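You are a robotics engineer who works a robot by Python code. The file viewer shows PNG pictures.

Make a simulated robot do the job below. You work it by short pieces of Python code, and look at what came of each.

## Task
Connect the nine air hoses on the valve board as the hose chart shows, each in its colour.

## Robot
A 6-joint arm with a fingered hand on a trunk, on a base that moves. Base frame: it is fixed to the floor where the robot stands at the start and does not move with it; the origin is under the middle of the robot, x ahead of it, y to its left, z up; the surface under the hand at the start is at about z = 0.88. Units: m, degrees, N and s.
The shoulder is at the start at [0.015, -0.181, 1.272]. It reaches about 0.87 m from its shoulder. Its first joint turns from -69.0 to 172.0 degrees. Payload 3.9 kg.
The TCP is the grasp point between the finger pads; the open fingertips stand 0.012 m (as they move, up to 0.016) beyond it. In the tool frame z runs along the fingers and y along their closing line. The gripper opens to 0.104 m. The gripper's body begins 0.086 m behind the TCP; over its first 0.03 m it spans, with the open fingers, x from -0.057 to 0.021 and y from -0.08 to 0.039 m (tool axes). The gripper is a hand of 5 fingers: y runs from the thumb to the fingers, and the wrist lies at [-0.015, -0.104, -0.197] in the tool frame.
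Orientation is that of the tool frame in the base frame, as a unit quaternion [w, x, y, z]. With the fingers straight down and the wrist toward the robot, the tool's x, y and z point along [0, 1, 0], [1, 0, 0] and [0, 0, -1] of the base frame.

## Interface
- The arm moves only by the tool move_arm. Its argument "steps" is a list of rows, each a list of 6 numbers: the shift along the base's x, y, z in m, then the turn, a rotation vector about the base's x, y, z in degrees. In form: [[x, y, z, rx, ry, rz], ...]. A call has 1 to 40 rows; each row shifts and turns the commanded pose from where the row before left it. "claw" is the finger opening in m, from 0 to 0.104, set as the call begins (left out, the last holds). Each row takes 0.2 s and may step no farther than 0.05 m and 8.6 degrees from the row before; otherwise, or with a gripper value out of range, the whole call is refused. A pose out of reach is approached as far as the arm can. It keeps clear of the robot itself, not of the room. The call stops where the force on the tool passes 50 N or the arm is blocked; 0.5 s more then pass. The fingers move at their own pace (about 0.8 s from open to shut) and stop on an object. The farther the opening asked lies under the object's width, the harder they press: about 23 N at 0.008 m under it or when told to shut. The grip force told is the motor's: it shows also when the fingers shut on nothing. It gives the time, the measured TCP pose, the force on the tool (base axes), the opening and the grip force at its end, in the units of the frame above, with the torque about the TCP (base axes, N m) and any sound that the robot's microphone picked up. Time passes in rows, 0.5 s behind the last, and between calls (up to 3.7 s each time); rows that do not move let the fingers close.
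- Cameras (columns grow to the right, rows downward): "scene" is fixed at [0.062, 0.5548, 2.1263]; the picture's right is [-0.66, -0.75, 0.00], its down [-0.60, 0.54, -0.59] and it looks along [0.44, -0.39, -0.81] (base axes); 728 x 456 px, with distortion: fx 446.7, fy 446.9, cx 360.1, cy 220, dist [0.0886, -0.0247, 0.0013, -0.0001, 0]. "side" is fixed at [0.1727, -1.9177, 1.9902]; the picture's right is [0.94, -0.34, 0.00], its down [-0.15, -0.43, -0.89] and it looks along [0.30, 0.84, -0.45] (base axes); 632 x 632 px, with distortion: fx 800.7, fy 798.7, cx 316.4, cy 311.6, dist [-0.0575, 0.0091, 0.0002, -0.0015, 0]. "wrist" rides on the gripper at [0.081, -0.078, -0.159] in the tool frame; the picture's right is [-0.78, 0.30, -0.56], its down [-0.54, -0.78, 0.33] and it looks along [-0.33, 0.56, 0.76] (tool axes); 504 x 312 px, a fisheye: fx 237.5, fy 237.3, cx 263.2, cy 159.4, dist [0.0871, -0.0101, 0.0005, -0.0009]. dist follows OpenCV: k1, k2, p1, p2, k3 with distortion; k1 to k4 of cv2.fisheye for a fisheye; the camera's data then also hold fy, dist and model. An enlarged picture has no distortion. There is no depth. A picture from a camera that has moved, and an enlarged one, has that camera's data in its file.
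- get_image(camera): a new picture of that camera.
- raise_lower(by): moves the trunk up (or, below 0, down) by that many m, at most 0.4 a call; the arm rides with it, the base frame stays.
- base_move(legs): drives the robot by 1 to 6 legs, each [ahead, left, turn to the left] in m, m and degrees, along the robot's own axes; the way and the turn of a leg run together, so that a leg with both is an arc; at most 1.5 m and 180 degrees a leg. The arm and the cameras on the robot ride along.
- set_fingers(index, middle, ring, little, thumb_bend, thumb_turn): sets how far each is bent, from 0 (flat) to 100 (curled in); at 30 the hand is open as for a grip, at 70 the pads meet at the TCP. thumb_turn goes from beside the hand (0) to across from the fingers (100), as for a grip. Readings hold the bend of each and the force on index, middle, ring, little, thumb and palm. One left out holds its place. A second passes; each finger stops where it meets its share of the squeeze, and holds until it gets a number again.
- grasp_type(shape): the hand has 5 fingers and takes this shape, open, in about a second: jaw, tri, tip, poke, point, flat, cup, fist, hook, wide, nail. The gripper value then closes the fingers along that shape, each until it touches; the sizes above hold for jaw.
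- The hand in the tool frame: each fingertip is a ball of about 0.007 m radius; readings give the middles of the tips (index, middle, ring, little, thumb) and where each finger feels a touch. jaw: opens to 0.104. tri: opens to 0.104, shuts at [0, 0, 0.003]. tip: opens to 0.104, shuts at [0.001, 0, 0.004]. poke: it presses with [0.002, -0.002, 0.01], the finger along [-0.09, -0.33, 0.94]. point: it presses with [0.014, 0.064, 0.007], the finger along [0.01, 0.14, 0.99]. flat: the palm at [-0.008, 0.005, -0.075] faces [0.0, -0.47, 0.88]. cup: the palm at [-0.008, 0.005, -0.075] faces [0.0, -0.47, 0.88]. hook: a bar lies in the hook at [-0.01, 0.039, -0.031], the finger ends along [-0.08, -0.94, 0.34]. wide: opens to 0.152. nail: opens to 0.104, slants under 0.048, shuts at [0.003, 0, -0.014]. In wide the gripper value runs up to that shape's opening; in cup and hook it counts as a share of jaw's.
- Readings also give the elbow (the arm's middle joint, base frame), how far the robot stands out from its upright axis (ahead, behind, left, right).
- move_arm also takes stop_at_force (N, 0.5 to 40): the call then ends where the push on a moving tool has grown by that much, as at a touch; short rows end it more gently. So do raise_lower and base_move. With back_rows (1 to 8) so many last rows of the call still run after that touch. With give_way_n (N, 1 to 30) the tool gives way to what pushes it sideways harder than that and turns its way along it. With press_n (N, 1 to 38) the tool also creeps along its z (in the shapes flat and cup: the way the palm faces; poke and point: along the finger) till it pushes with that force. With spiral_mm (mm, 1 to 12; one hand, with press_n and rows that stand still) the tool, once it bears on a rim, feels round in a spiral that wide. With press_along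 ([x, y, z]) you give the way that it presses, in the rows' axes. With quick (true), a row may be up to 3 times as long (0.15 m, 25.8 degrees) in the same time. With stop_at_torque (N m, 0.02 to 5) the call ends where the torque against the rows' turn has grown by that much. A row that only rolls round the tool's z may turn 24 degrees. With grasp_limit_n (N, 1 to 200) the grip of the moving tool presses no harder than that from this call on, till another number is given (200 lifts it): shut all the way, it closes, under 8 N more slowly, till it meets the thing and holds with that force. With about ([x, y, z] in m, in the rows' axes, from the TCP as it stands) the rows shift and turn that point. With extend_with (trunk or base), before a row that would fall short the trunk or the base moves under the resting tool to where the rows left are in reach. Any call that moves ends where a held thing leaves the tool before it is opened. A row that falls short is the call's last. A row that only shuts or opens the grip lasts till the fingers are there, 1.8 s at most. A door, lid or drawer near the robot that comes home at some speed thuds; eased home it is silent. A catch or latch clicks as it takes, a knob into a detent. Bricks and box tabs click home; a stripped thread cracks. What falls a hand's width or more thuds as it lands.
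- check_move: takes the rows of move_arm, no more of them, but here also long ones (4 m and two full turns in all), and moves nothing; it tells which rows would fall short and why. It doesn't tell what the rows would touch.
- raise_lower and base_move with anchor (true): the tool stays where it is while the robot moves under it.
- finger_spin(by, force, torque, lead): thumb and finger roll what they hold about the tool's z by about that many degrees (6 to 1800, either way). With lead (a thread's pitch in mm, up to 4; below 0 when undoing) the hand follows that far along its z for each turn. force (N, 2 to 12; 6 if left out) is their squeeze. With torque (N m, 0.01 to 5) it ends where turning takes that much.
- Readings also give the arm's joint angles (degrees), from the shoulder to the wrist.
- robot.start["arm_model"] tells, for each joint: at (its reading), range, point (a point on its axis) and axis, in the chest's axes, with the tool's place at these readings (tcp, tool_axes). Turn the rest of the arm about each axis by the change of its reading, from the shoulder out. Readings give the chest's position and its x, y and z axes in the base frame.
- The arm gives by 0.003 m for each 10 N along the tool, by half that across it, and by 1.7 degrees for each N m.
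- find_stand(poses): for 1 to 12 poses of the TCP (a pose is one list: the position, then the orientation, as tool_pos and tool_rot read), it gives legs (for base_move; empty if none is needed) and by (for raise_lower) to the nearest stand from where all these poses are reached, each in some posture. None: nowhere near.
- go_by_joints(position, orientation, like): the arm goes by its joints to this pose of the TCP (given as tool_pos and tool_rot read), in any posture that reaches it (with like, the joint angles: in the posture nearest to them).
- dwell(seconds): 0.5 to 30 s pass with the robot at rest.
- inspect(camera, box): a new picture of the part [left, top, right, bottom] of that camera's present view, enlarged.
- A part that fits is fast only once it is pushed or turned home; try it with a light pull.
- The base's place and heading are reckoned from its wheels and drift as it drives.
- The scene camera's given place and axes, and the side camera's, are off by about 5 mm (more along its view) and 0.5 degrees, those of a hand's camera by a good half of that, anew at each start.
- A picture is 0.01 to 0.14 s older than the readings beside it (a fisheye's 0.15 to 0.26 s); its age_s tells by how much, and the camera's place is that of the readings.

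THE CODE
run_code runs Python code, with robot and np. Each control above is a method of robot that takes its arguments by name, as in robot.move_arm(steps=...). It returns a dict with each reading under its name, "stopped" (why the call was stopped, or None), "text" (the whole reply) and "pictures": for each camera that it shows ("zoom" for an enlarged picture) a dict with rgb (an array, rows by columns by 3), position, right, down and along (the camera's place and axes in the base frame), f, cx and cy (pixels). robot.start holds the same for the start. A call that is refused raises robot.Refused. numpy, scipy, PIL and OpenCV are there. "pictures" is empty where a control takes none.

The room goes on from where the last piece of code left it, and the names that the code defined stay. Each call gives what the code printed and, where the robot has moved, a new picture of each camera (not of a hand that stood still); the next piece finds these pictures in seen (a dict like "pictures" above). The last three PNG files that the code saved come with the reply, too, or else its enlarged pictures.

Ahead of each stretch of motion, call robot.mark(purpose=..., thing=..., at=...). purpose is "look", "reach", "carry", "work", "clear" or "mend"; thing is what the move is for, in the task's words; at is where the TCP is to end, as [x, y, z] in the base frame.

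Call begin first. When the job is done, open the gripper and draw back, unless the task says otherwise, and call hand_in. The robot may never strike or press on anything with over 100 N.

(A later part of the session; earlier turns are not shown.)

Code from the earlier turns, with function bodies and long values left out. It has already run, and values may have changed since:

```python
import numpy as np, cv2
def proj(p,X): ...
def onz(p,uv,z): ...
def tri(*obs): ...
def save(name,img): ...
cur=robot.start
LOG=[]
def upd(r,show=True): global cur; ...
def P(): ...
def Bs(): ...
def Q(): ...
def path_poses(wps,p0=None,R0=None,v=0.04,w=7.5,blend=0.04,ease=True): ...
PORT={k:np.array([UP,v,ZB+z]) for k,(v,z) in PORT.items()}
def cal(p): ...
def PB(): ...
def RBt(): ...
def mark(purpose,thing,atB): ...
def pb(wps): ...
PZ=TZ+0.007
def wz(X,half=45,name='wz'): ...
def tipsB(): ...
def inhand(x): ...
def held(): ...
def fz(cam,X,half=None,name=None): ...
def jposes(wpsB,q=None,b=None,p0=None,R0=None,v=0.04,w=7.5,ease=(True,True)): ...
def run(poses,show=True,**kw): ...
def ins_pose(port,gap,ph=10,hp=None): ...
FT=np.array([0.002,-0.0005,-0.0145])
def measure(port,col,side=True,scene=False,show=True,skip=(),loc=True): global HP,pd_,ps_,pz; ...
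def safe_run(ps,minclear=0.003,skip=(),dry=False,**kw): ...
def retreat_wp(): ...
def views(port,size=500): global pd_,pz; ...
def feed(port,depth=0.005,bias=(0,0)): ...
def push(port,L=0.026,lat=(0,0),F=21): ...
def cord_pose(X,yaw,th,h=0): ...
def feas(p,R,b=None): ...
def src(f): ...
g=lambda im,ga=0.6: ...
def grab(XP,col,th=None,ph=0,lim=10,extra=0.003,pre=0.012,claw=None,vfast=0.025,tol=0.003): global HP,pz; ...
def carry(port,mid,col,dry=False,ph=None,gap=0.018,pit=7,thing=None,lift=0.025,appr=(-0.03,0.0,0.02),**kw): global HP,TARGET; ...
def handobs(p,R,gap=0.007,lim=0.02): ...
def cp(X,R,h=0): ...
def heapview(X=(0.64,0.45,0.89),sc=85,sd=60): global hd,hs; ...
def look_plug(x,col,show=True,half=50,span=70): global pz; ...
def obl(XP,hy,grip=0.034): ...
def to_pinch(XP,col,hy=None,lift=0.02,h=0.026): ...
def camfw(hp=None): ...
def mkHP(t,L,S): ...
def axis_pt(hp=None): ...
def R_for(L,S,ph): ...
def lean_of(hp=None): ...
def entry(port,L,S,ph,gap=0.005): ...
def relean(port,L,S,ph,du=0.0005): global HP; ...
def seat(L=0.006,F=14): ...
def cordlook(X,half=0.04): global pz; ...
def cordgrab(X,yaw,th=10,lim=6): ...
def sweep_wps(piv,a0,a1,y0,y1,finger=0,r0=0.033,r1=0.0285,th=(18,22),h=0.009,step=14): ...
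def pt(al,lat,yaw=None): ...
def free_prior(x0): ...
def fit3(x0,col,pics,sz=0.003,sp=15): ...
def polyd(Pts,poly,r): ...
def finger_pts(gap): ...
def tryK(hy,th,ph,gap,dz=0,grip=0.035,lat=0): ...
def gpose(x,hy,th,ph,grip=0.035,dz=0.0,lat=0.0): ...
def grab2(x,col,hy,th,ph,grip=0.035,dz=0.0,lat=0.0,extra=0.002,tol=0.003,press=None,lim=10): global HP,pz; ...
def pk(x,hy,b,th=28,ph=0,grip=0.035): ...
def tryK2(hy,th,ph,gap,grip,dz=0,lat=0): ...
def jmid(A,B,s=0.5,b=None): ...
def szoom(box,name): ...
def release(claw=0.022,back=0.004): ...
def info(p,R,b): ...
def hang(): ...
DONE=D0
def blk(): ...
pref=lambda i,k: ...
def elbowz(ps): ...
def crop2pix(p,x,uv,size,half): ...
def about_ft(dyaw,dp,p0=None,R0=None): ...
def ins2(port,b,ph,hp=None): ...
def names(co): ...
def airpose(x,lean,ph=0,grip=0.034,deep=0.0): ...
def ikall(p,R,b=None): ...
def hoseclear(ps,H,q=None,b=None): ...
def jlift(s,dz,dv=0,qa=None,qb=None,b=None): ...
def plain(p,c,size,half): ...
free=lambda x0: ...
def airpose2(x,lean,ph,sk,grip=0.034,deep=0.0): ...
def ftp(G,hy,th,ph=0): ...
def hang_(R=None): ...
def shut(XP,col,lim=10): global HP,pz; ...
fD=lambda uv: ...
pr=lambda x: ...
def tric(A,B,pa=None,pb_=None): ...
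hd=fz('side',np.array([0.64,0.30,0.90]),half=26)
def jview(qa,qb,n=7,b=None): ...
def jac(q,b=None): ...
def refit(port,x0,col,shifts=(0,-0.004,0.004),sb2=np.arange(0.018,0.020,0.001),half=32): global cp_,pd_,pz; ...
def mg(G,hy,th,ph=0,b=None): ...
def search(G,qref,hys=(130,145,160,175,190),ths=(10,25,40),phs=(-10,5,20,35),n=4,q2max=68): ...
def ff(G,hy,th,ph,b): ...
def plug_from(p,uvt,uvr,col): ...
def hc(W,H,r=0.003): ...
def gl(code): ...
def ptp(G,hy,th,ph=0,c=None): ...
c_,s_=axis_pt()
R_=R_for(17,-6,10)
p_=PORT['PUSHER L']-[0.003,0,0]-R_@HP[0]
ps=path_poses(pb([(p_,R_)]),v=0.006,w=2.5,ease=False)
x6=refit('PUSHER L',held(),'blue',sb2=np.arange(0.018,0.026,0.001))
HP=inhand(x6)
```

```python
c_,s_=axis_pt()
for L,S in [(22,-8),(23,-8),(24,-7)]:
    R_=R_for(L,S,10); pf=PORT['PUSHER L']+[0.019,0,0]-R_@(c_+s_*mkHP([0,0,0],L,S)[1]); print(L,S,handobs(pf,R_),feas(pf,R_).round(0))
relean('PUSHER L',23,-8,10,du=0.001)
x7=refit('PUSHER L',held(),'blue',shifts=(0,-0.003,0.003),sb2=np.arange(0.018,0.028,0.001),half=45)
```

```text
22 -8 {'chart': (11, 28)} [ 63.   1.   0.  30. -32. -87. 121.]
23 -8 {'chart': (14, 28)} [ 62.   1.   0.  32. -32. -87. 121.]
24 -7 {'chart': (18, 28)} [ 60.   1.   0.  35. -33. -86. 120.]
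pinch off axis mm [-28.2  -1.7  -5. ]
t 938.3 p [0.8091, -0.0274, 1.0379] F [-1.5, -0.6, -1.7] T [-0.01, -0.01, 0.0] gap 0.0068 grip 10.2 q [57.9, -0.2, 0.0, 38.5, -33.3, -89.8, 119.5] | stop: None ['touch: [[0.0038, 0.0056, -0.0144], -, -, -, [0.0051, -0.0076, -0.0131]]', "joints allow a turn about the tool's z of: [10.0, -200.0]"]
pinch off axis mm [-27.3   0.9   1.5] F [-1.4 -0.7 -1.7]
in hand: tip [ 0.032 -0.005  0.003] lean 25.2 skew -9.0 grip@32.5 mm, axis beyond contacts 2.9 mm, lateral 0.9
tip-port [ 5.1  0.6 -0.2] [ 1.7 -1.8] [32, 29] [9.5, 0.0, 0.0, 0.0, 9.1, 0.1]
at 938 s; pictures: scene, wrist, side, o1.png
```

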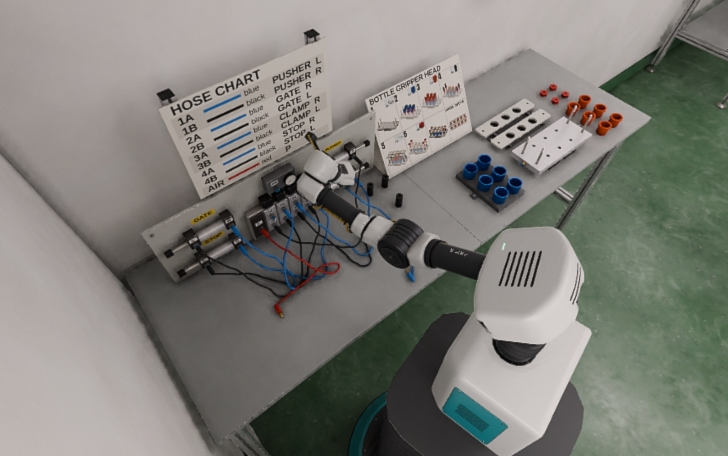

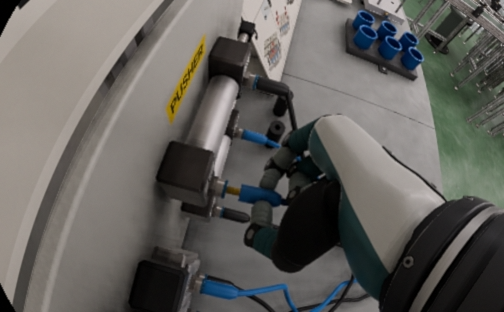

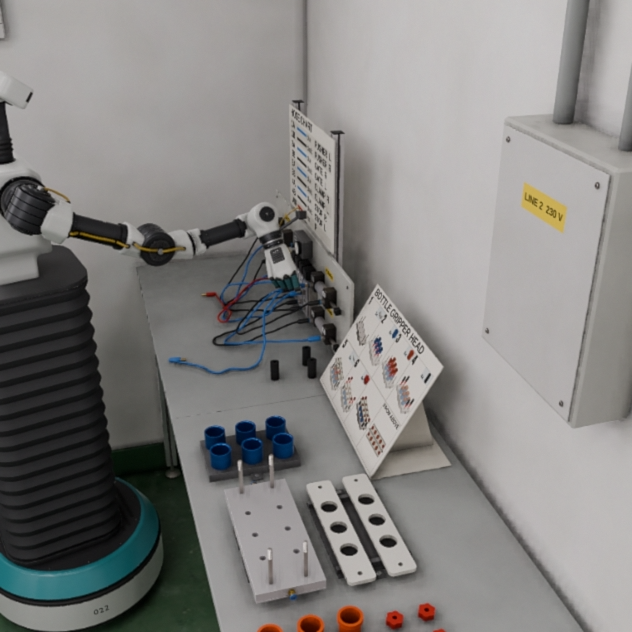

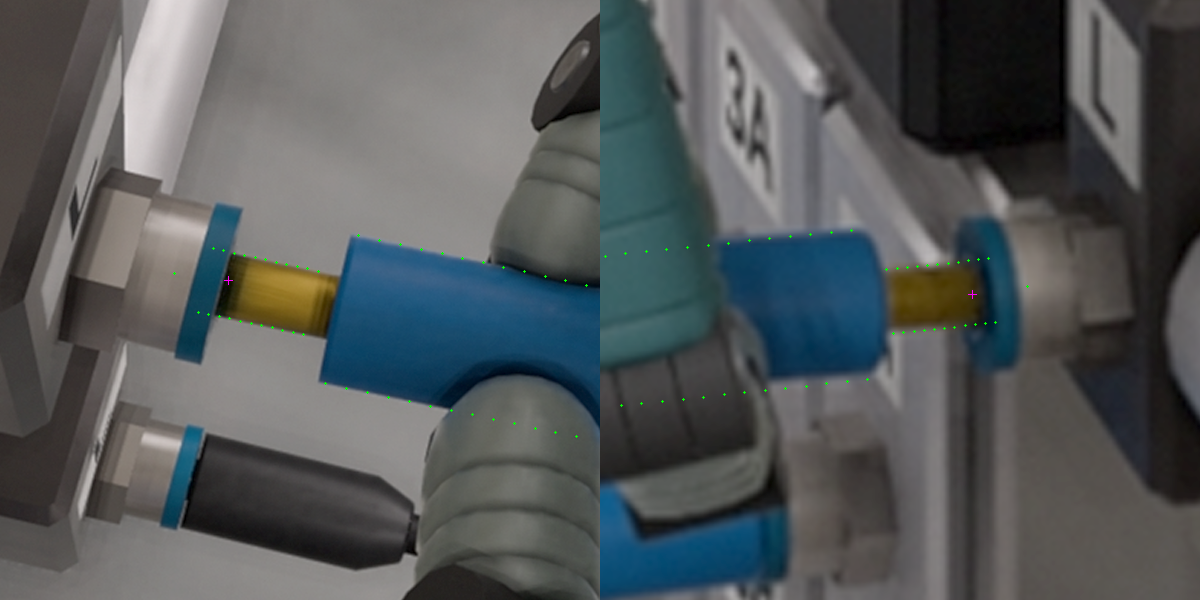

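```python
HP=inhand(x7); print(handobs(PB()+[0.015,0,0],RBt()))
sn=push('PUSHER L',0.021,lat=(0.0,-0.001),F=25); print(sn); views('PUSHER L')
```

```text
{'chart': (13, 28)}
t 940.6 p [0.8239, -0.0305, 1.035] F [-19.1, 1.8, 1.0] T [-0.02, -0.31, -0.06] gap 0.0066 grip 22.1 q [65.7, 0.2, 0.0, 21.9, -33.2, -82.7, 124.1] | stop: None ['touch: [[0.0042, 0.0057, -0.0134], -, -, -, [0.0025, -0.0072, -0.013]]', "joints allow a turn about the tool's z of: [0.0, -180.0]", 'heard: snap']
  pushed [15.  -1.9 -2.9] F [-19.2   0.2   1. ] [21.9, 0.0, 0.1, 0.0, 22.0, 0.0]
True
at 941 s; pictures: scene, wrist, side, o1.png
```

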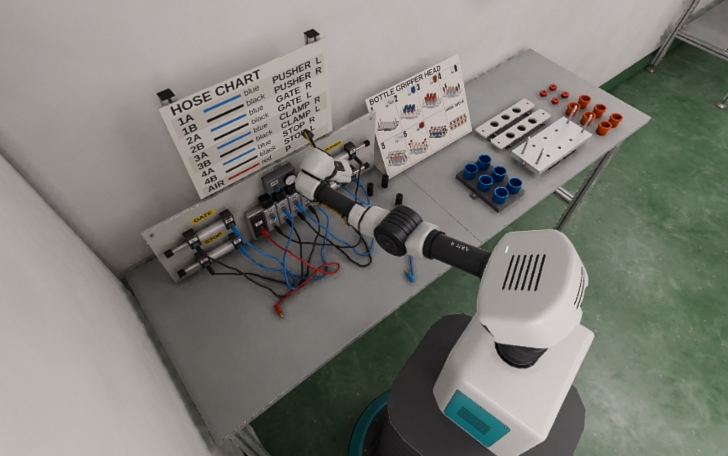

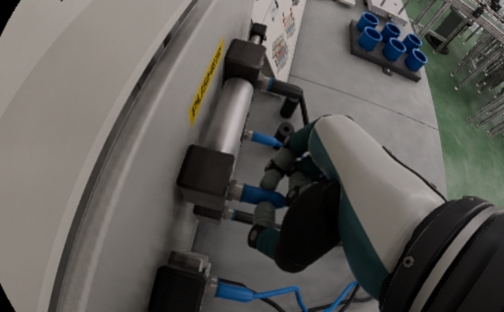

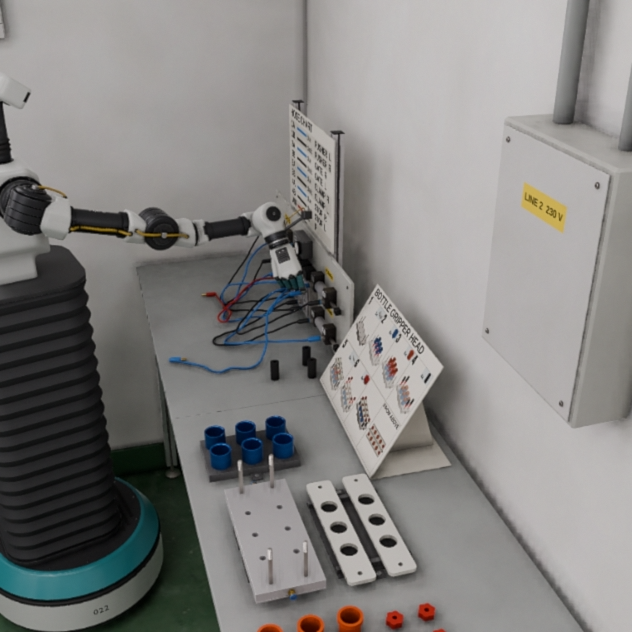

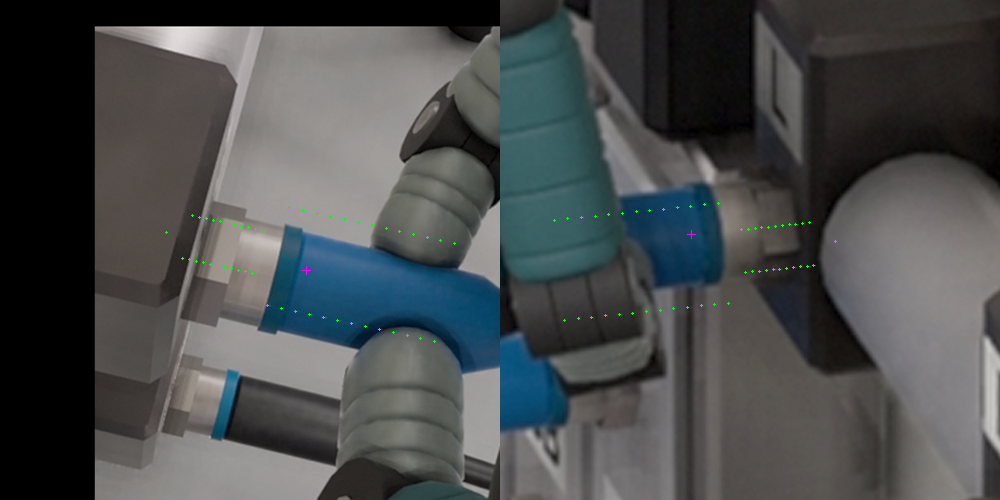

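```python
DONE.add('PUSHER L'); TARGET=None; release(0.022,back=0.008)
safe_run(path_poses(pb(retreat_wp()),v=0.015,w=6),skip=('plugs',))
heapview([0.50,-0.02,0.9],42,42)
```

```text
t 942.0 p [0.8212, -0.0294, 1.0367] F [0.3, 0.7, 0.0] T [0.0, -0.01, 0.02] gap 0.0233 grip 0.1 q [62.2, 0.2, 0.0, 29.9, -32.8, -86.0, 121.8] | stop: None ["joints allow a turn about the tool's z of: [10.0, -190.0]"]
  sim 5 rows ok True margin 15 maxstep 7 q [  53.    0.    0.   57.  -33. -100.  112.] {'board': (0.057, 0, 15), 'chart': (0.019, 0, 28), 'valve': (0.041, 0, 15), 'cyl': (0.028, 0, 15), 'ports': (0.027, 0, 15)}
    (0.81,0.04,1.05) (0.79,0.04,1.08)
t 944.3 p [0.7841, -0.031, 1.0758] F [0.1, -0.4, 0.7] T [0.02, 0.01, -0.04] gap 0.0229 grip 0.0 q [53.7, -0.4, 0.0, 54.3, -33.6, -99.7, 113.4] | stop: None ["joints allow a turn about the tool's z of: [40.0, -220.0]"]
at 944 s; pictures: scene, wrist, side, a.png, b.png
```

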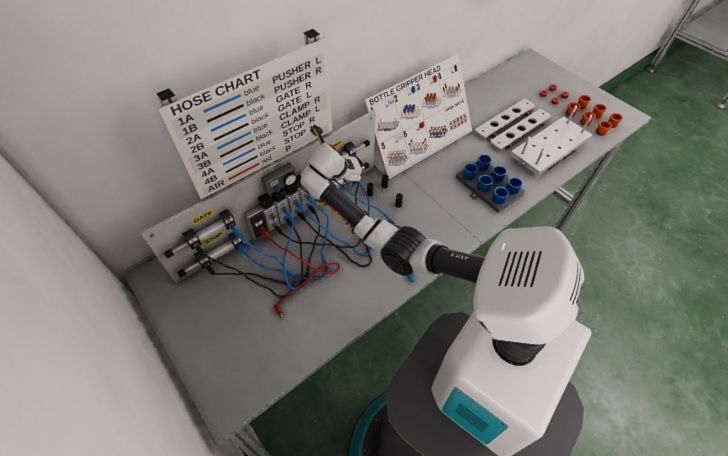

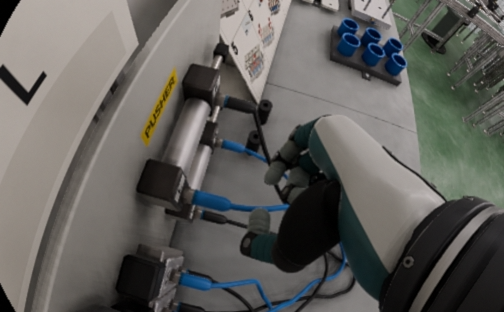

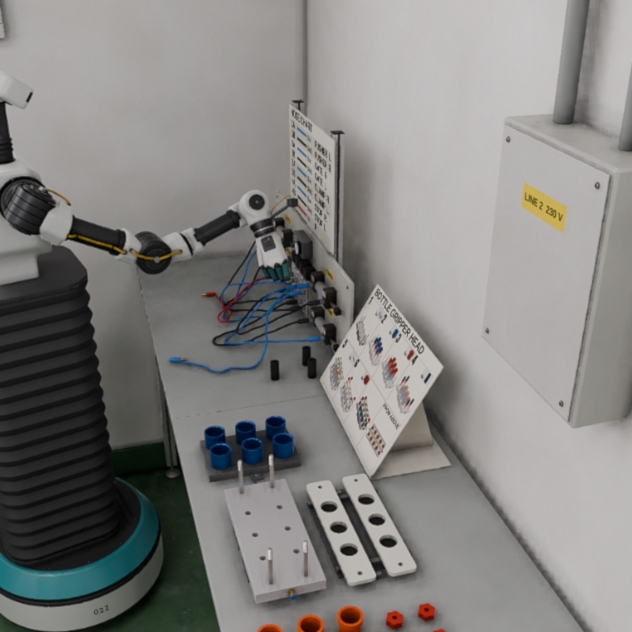

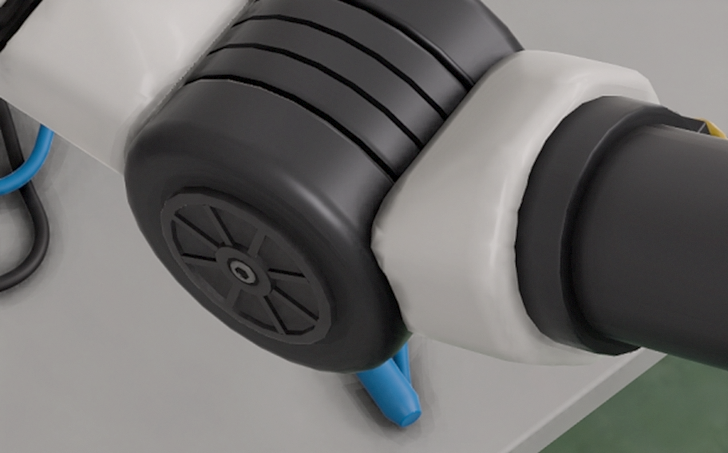

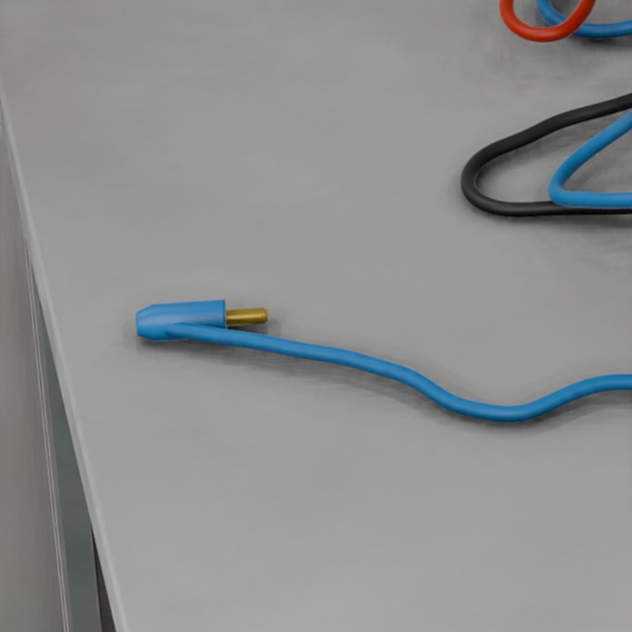

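```python
cd=cal(hd); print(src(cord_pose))
Bc=np.array([onz(cd,uv,z) for uv,z in [((138,322),PZ),((267,315),PZ),((250,341),0.888),((340,357),0.886),((400,374),0.885),((450,402),0.885),((500,413),0.885),((560,398),0.885),((620,382),0.888)]]); print(Bc.round(3))
for G in [(0.53,-0.04,0.889),(0.52,-0.02,1.02),(0.50,0.07,1.02),(0.50,0.0,0.90)]:
    print(G)
    for th,ph in ((5,0),(15,0),(15,15),(28,10)): print('  th',th,ph,[mg(G,hy,th,ph) for hy in (90,105,120,135,150)])
```

```text
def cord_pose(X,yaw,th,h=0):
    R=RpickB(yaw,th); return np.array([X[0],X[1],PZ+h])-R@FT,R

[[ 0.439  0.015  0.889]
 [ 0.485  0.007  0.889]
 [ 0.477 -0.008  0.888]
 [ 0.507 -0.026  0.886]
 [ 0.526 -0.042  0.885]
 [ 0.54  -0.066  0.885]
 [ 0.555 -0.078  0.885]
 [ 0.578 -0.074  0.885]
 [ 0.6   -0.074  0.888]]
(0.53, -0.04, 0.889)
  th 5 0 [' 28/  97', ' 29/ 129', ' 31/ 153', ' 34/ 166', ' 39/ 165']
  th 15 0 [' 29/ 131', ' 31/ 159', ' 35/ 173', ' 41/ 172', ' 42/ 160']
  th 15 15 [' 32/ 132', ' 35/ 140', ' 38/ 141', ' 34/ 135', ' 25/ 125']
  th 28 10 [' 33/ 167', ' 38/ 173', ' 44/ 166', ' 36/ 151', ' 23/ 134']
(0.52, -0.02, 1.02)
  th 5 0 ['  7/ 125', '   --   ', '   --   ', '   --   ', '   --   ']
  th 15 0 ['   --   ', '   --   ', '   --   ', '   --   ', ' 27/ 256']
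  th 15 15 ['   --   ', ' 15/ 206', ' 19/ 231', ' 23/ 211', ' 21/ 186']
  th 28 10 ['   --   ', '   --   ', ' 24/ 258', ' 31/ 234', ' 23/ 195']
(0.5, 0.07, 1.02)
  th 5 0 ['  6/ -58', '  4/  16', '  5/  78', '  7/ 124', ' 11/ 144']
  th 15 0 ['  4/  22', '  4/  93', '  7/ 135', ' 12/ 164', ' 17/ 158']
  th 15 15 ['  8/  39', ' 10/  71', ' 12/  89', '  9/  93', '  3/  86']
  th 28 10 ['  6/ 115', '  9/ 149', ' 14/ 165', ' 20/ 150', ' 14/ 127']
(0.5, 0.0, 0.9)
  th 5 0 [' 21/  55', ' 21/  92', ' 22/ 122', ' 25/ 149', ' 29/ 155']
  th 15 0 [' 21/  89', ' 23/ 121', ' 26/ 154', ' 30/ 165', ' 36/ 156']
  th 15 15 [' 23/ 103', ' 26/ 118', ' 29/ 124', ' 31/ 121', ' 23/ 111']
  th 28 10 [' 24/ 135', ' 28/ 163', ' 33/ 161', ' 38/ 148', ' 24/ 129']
at 944 s; pictures: none, as the robot has not moved
```

```python
w=[ftp((0.705,0.045,1.09),30,25,10),ftp((0.60,0.04,1.02),88,20,8),ftp((0.525,-0.025,0.945),128,13,2),ftp((0.517,-0.034,0.915),136,12,0)]
for x in w: print(ikall(*x))
ps=jposes(w); mark('reach','blue hose, by its cord',ftp((0.517,-0.034,0.889),136,12)[0])
safe_run(ps+ps[-1:],claw=0.018)
pz=wz(np.array([0.51,-0.025,0.886]),half=70); cw=cal(pz); im=g(pz['rgb'],0.7).copy()
for X in Bc: 
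    uv=proj(cw,X); cv2.drawMarker(im,(int(uv[0]),int(uv[1])),(255,0,255),cv2.MARKER_CROSS,8,1)
save('a.png',im)
```

```text
[([31, 4, 0, 99, -17, -100, 76], 15, 20)]
[([7, 28, 0, 120, 32, -87, 40], 24, 91)]
[([-17, 58, 0, 117, 67, -53, -2], 27, 208)]
[([-16, 55, 0, 112, 74, -53, -19], 32, 197)]
  sim 23 rows ok True margin 15 maxstep 11 q [-16.  55.   0. 112.  74. -53. -19.] {'table': (0.031, 22, 15), 'plugs': (0.05, 0, 18)}
    (0.77,0.04,1.08) (0.72,0.05,1.08) (0.68,0.05,1.05) (0.64,0.05,1.04) (0.60,0.04,1.01) (0.55,-0.00,0.96) (0.52,-0.02,0.93) (0.52,-0.03,0.90)
t 949.6 p [0.506, -0.077, 0.8988] F [0.6, 0.7, 0.1] T [0.0, 0.0, -0.03] gap 0.0169 grip 0.1 q [-15.8, 52.2, 0.0, 111.9, 71.8, -55.3, -17.6] | stop: None ["joints allow a turn about the tool's z of: [130.0, -70.0]"]
at 950 s; pictures: scene, wrist, side, a.png
```

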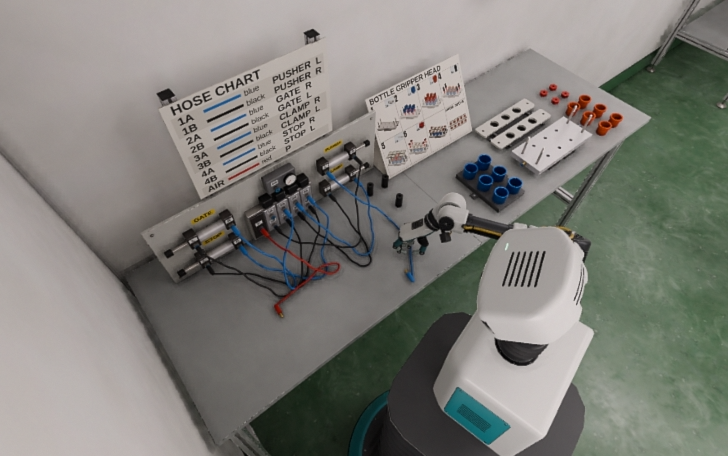

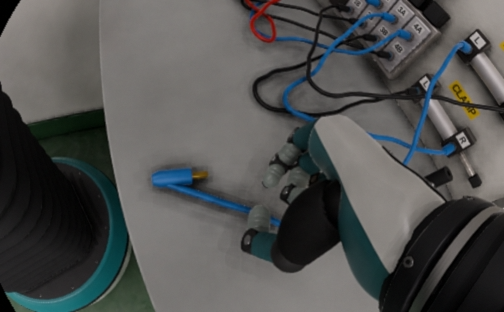

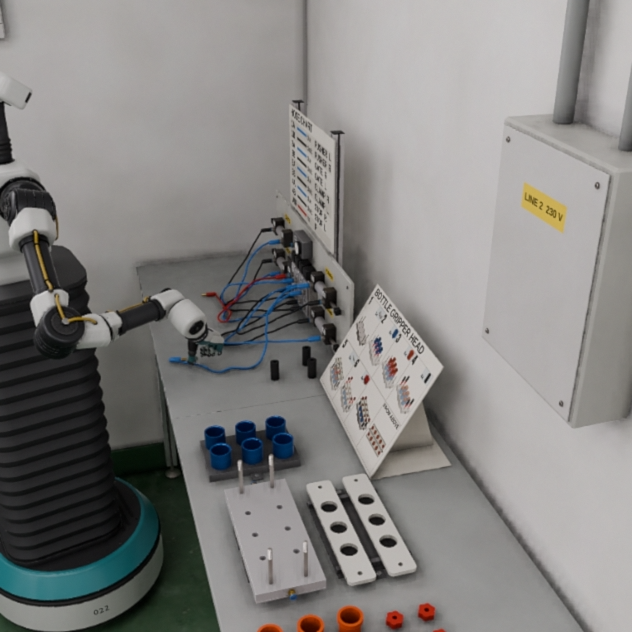

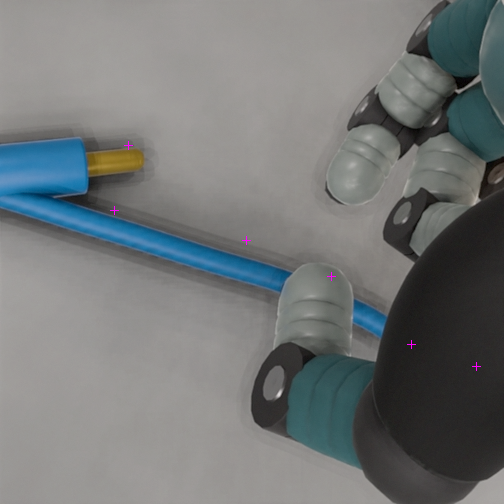

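```python
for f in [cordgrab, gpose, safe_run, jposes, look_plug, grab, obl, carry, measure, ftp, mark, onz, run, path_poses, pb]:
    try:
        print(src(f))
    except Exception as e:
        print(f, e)
print(PB(), Q(), Bs())
```

```text
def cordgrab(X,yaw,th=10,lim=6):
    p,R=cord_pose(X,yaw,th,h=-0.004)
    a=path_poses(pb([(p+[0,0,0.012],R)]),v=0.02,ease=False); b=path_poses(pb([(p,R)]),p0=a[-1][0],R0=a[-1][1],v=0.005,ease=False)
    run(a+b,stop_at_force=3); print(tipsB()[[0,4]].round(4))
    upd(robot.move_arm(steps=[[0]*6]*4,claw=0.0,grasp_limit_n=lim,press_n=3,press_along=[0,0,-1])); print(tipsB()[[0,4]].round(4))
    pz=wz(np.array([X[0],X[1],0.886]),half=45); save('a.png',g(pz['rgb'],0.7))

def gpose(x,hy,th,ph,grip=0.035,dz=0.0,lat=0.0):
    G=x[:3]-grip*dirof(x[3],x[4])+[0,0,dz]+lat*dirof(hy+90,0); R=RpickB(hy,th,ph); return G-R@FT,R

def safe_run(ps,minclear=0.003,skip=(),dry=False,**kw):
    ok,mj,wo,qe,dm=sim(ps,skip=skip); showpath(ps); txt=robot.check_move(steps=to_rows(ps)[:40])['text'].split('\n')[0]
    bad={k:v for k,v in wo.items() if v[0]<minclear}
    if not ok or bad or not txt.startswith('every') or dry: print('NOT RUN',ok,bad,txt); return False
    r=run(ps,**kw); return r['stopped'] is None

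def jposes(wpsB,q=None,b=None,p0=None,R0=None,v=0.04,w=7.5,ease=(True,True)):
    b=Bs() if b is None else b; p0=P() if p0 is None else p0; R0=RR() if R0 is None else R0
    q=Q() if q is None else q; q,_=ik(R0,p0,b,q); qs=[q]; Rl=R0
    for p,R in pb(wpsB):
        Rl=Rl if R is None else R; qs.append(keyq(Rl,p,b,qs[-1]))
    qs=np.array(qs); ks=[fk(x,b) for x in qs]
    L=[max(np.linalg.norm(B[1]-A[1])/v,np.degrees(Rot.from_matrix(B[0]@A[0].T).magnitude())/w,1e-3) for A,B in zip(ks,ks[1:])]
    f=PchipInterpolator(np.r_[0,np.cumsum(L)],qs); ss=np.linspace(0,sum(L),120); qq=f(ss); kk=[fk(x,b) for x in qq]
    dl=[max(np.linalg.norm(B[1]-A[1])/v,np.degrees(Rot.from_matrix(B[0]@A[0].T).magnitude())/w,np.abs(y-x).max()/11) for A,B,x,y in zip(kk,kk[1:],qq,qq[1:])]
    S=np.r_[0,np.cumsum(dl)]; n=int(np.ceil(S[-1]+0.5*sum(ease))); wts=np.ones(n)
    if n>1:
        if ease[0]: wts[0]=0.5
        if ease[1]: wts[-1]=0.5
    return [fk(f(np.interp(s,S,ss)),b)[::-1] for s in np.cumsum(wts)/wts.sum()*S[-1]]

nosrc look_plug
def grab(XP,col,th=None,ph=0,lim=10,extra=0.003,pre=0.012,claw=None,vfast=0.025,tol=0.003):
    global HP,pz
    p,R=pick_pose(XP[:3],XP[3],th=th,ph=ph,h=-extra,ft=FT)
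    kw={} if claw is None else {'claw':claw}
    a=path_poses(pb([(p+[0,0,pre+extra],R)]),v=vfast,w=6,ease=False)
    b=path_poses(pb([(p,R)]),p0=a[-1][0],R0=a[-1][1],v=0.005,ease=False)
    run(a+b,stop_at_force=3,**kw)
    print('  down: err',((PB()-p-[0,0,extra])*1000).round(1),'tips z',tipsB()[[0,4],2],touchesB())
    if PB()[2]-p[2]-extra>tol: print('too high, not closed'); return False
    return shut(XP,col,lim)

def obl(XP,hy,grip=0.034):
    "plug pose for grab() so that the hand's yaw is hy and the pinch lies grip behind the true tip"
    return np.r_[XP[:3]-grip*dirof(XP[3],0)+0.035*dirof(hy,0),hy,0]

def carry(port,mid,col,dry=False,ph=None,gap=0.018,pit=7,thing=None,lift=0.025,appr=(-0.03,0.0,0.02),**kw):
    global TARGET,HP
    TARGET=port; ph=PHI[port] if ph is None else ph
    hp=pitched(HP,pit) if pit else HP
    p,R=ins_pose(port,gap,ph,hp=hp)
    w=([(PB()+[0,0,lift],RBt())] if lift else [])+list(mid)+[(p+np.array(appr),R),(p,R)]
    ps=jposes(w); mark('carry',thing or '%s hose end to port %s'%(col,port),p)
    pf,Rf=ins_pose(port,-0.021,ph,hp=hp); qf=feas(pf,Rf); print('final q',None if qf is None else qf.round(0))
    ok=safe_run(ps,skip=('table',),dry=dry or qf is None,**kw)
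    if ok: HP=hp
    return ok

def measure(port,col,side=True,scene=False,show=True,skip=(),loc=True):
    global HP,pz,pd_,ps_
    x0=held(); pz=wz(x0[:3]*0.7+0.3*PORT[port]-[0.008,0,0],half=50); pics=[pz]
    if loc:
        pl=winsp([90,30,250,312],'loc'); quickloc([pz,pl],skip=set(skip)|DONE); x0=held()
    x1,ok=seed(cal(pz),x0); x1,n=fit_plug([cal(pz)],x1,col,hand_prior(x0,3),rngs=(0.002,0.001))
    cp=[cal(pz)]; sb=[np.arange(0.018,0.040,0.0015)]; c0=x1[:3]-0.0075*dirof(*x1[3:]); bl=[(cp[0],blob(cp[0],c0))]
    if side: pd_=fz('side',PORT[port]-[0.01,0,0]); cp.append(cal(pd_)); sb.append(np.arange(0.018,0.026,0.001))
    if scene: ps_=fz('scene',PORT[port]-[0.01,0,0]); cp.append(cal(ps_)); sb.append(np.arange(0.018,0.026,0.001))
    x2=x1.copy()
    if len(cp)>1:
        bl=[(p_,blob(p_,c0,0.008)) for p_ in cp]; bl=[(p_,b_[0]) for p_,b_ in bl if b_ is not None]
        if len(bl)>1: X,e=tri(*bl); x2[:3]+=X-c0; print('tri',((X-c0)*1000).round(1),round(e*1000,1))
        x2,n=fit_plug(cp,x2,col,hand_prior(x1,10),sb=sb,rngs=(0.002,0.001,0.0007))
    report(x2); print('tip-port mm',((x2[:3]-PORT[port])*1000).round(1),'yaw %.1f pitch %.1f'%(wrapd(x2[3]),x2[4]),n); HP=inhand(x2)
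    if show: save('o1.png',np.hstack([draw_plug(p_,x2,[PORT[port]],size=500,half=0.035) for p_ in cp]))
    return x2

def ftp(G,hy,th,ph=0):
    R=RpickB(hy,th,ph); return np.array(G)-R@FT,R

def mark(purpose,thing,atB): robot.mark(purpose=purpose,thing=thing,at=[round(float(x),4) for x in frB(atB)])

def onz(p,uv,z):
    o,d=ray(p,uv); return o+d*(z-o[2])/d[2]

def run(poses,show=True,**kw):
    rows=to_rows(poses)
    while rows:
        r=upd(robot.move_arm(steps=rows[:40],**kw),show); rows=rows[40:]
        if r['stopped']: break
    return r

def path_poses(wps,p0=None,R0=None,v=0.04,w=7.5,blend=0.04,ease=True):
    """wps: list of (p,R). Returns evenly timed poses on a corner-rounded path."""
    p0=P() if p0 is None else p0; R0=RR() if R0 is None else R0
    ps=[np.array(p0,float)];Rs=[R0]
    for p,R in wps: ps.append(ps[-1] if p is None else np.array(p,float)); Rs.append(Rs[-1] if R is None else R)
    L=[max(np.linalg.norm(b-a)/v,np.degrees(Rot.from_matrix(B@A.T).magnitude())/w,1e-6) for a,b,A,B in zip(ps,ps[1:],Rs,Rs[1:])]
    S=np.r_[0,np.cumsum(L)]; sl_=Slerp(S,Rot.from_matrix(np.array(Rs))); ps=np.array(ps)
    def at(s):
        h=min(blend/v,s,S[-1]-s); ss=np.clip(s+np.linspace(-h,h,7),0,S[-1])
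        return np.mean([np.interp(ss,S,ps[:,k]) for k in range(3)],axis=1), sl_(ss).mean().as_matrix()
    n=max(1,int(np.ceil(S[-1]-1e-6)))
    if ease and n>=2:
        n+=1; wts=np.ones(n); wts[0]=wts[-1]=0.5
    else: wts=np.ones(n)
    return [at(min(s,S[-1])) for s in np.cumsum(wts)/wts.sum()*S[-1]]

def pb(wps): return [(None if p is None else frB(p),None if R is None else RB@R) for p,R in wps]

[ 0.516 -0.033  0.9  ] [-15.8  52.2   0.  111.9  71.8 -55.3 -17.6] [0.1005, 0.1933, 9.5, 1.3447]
at 950 s; pictures: none, as the robot has not moved
```

```python
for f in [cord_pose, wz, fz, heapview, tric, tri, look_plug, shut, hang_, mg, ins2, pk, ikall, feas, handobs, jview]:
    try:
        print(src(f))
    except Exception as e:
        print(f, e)
pz=wz(np.array([0.50,-0.02,0.886]),half=90); save('a.png',g(pz['rgb'],0.7))
pd_=fz('side',np.array([0.50,0.0,0.9])); save('b.png',g(pd_['rgb'],0.7))
ps_=robot.get_image(camera='scene')['pictures']['scene']; save('c.png',ps_['rgb'])
```

```text
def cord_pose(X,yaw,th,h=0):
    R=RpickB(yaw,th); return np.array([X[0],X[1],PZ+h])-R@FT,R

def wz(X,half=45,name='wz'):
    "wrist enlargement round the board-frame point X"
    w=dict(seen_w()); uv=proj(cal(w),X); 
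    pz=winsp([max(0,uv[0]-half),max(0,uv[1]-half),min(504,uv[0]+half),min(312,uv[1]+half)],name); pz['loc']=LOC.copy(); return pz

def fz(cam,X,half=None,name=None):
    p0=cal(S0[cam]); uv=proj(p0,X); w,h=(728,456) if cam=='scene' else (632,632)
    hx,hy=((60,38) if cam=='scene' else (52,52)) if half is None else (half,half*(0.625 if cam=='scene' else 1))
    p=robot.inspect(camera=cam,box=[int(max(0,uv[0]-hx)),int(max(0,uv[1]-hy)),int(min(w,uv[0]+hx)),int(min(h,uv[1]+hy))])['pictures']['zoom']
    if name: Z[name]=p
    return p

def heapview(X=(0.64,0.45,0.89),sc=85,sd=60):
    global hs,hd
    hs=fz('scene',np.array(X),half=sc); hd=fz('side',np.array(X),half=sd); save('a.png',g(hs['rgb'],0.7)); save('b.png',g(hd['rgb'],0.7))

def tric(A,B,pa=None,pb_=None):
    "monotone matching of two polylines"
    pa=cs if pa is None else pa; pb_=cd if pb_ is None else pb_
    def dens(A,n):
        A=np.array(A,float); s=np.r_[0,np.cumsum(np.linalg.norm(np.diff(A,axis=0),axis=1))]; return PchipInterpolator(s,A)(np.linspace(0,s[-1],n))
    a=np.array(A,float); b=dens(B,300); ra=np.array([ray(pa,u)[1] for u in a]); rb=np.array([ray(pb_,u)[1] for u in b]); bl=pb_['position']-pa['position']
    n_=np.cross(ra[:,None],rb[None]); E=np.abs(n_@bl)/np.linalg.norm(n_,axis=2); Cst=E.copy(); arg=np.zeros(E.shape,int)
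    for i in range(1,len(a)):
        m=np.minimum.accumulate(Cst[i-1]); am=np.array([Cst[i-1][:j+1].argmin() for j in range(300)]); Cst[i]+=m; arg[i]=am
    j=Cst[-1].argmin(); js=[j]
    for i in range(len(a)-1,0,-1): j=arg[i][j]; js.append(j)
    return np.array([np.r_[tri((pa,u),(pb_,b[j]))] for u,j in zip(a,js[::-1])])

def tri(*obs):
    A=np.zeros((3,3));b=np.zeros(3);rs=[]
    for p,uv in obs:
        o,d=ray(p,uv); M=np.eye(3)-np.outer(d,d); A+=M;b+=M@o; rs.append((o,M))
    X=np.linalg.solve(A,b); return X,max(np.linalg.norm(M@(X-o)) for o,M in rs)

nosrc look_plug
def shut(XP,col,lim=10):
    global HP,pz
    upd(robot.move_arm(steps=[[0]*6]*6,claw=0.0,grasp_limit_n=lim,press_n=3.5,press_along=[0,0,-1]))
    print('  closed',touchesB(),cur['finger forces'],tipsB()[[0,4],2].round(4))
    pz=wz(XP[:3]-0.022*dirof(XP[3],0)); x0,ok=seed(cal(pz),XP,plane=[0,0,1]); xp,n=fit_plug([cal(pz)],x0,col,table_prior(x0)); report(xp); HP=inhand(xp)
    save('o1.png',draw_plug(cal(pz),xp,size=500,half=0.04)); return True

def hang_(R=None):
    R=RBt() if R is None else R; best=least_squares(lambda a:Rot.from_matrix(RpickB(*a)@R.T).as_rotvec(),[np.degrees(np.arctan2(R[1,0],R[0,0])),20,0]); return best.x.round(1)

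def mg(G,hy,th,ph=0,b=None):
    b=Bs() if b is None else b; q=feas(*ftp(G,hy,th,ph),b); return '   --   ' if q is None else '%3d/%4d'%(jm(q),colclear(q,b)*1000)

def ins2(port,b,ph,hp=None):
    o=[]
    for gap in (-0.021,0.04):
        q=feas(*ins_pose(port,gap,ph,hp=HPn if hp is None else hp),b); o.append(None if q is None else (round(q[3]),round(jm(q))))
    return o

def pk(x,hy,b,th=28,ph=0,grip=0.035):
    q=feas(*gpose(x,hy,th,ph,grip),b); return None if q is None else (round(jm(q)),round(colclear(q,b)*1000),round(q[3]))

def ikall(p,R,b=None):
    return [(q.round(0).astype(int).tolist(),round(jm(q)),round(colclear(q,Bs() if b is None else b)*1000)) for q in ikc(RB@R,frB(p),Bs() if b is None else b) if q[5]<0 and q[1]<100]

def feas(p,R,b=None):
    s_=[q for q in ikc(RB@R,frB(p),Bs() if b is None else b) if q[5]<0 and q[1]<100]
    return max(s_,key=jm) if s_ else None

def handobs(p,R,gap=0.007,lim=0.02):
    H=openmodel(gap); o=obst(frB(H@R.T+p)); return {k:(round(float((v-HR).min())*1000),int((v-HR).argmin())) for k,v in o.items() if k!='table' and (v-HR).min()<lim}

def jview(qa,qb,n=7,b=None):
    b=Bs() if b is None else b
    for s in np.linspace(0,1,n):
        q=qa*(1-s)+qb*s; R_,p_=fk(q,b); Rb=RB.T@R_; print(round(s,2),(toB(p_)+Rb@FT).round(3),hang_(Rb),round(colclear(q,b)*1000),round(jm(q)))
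at 950 s; pictures: a.png, b.png, c.png
```

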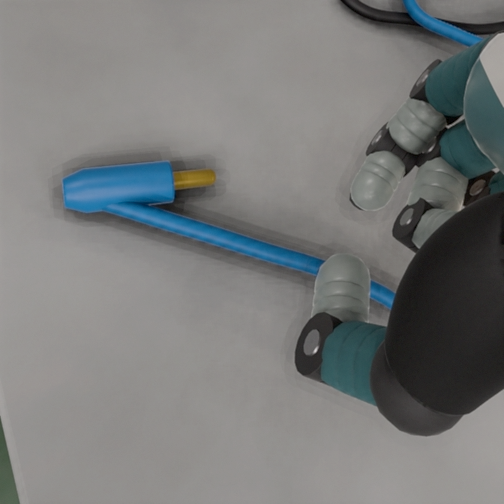

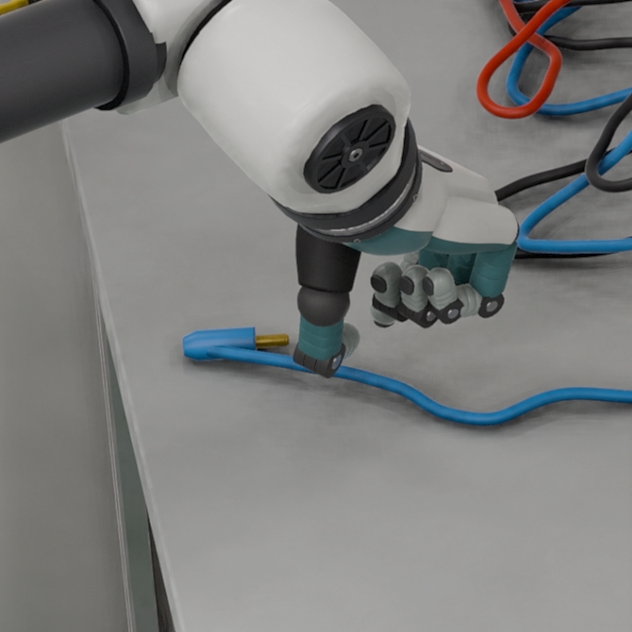

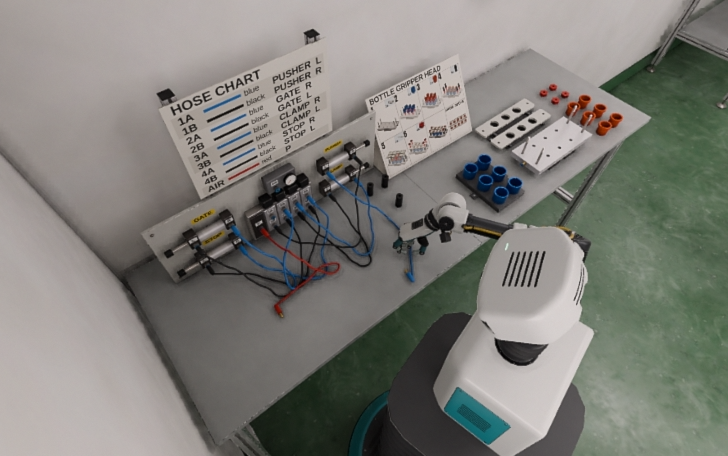

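```python
cw=cal(pz)
for uv in [(110,208),(170,222),(230,241),(290,260),(315,267),(385,297)]:
    print(uv,onz(cw,uv,0.885).round(4))
print('plug',onz(cw,(215,178),PZ).round(4),onz(cw,(65,190),PZ).round(4))
print(tipsB().round(4)); print(PB()+RBt()@FT, hang_())
cd=cal(pd_)
for uv in [(200,352),(290,362),(350,374),(400,388),(440,411),(480,418),(520,408),(570,396),(630,397)]:
    print(uv,onz(cd,uv,0.885).round(4))
heapview((0.62,-0.02,0.92),sc=85,sd=90)
```

```text
(110, 208) [0.453 0.002 0.885]
(170, 222) [ 0.469 -0.008  0.885]
(230, 241) [ 0.486 -0.02   0.885]
(290, 260) [ 0.503 -0.033  0.885]
(315, 267) [ 0.511 -0.038  0.885]
(385, 297) [ 0.532 -0.057  0.885]
plug [0.487 0.002 0.889] [0.442 0.01  0.889]
[[ 0.527 -0.023  0.914]
 [ 0.527 -0.05   0.945]
 [ 0.537 -0.064  0.95 ]
 [ 0.545 -0.074  0.952]
 [ 0.504 -0.046  0.916]]
[ 0.516 -0.035  0.915] [135.8  12.3  -0.2]
(200, 352) [0.446 0.013 0.885]
(290, 362) [ 0.484 -0.007  0.885]
(350, 374) [ 0.508 -0.025  0.885]
(400, 388) [ 0.527 -0.043  0.885]
(440, 411) [ 0.541 -0.068  0.885]
(480, 418) [ 0.557 -0.079  0.885]
(520, 408) [ 0.575 -0.075  0.885]
(570, 396) [ 0.598 -0.071  0.885]
(630, 397) [ 0.624 -0.08   0.885]
at 950 s; pictures: a.png, b.png
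```

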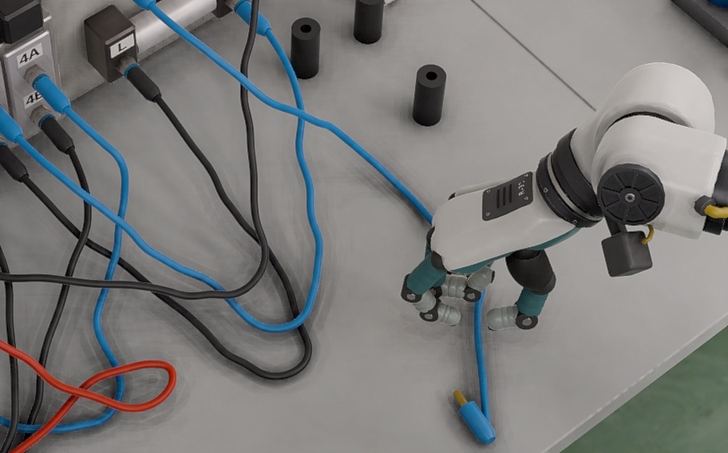

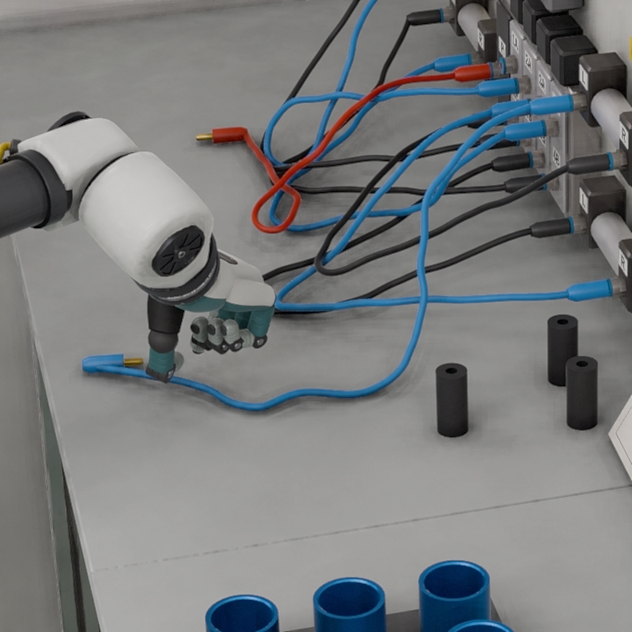

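```python
X=np.array([0.5120,-0.0390,0.885])
mark('reach','blue hose of PUSHER L (cord near its free plug)',X)
cordgrab(X,138,th=12,lim=12)
print(cur['text'] if 'text' in cur else cur)
```

```text
t 951.6 p [0.5014, -0.0803, 0.8733] F [-0.6, 0.8, 1.7] T [-0.02, 0.02, 0.01] gap 0.0173 grip 0.0 q [-14.4, 48.1, 0.0, 107.8, 71.9, -57.7, -24.7] | stop: stopped in row 4: the force on the tool changed by as much as was asked; the commanded pose now lies on the row's line, as far along as the tool got ['touch: [-, -, -, -, [-0.0019, -0.0158, -0.0069]]', "joints allow a turn about the tool's z of: [140.0, -70.0]", "stopped in row 4: the force on the tool changed by as much as was asked; the commanded pose now lies on the row's line, as far along as the tool got"]
[[ 0.522 -0.026  0.889]
 [ 0.5   -0.05   0.89 ]]
t 953.5 p [0.5004, -0.0782, 0.8732] F [0.0, 0.2, 2.0] T [0.05, 0.0, 0.02] gap 0.0015 grip 11.7 q [-14.5, 48.1, 0.0, 107.9, 71.9, -57.5, -24.7] | stop: None ['mean force: [0.31, 0.0, 2.69]', 'touch: [[0.0003, 0.009, -0.0071], -, -, -, -]', "joints allow a turn about the tool's z of: [140.0, -70.0]"]
[[ 0.513 -0.029  0.889]
 [ 0.502 -0.042  0.891]]
time_s: 953.5
tool_pos: [0.5004, -0.0782, 0.8732]
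tool_rot: [-0.096, 0.394, 0.913, 0.043]
wrist_force: [0.0, 0.2, 2.0]
mean force: [0.31, 0.0, 2.69]
torque: [0.05, 0.0, 0.02]
finger_gap: 0.0015
grip_force: 11.7
shape: nail
bend: [76.0, 97.0, 99.0, 100.0, 50.0, 100.0]
finger forces: [1.4, 0.0, 0.0, 0.0, 0.0, 0.0]
fingertips: [[0.0051, 0.0064, -0.0134], [-0.008, -0.0043, -0.0545], [-0.0261, -0.0071, -0.0611], [-0.0357, -0.0085, -0.0664], [0.0046, -0.0107, -0.0156]]
touch: [[0.0003, 0.009, -0.0071], -, -, -, -]
joint angles: [-14.5, 48.1, 0.0, 107.9, 71.9, -57.5, -24.7]
elbow: [0.1539, -0.2355, 1.1253]
joints allow a turn about the tool's z of: [140.0, -70.0]
trunk travel left (down, up): [-0.448, 0.009]
robot x, y, heading: [0.1005, 0.1933, 9.5]
stands out: [0.413, 0.307, 0.293, 0.506]
chest position: [0.0704, 0.1807, 1.3447]
chest axes: [[0.9859, 0.1672, -0.0001], [-0.1672, 0.9859, 0.0034], [0.0007, -0.0033, 1.0]]
at 954 s; pictures: scene, wrist, side, a.png
```

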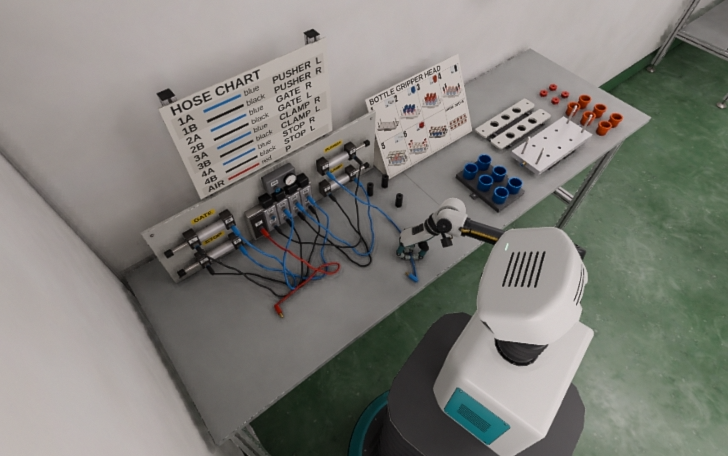

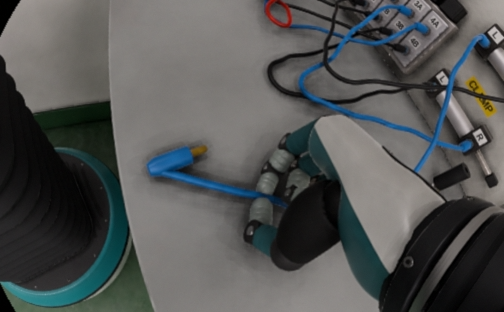

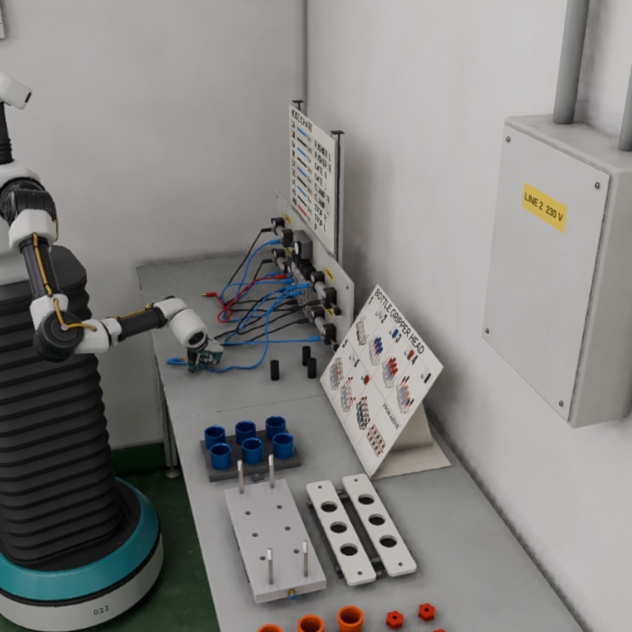

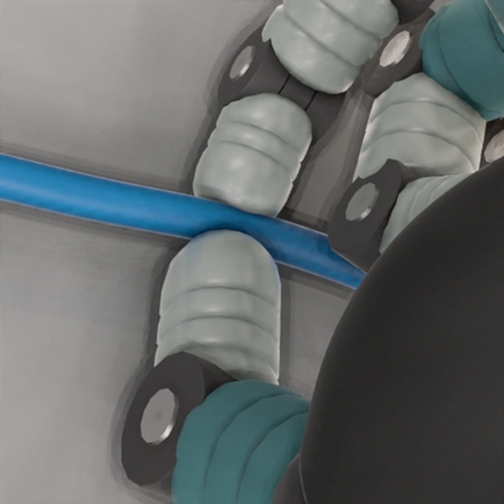

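```python
upd(robot.move_arm(steps=[[0]*6]*4,claw=0.0,grasp_limit_n=16,press_n=3.5,press_along=[0,0,-1])); print(tipsB()[[0,4]].round(4), cur['finger forces'])
pz=wz(np.array([X[0],X[1],0.886]),half=45); save('a.png',g(pz['rgb'],0.7))
```

```text
t 954.5 p [0.5019, -0.0796, 0.8718] F [0.4, 0.6, 3.0] T [0.01, -0.05, 0.03] gap 0.001 grip 15.9 q [-14.4, 48.0, 0.0, 107.7, 71.9, -57.6, -24.9] | stop: None ['mean force: [-0.47, 0.61, 3.01]', 'touch: [[-0.0002, 0.0083, -0.0075], -, -, -, -]', "joints allow a turn about the tool's z of: [140.0, -70.0]"]
[[ 0.514 -0.031  0.888]
 [ 0.504 -0.044  0.889]] [2.8, 0.1, 0.1, 0.0, 0.0, 0.0]
at 955 s; pictures: scene, wrist, side, a.png
```

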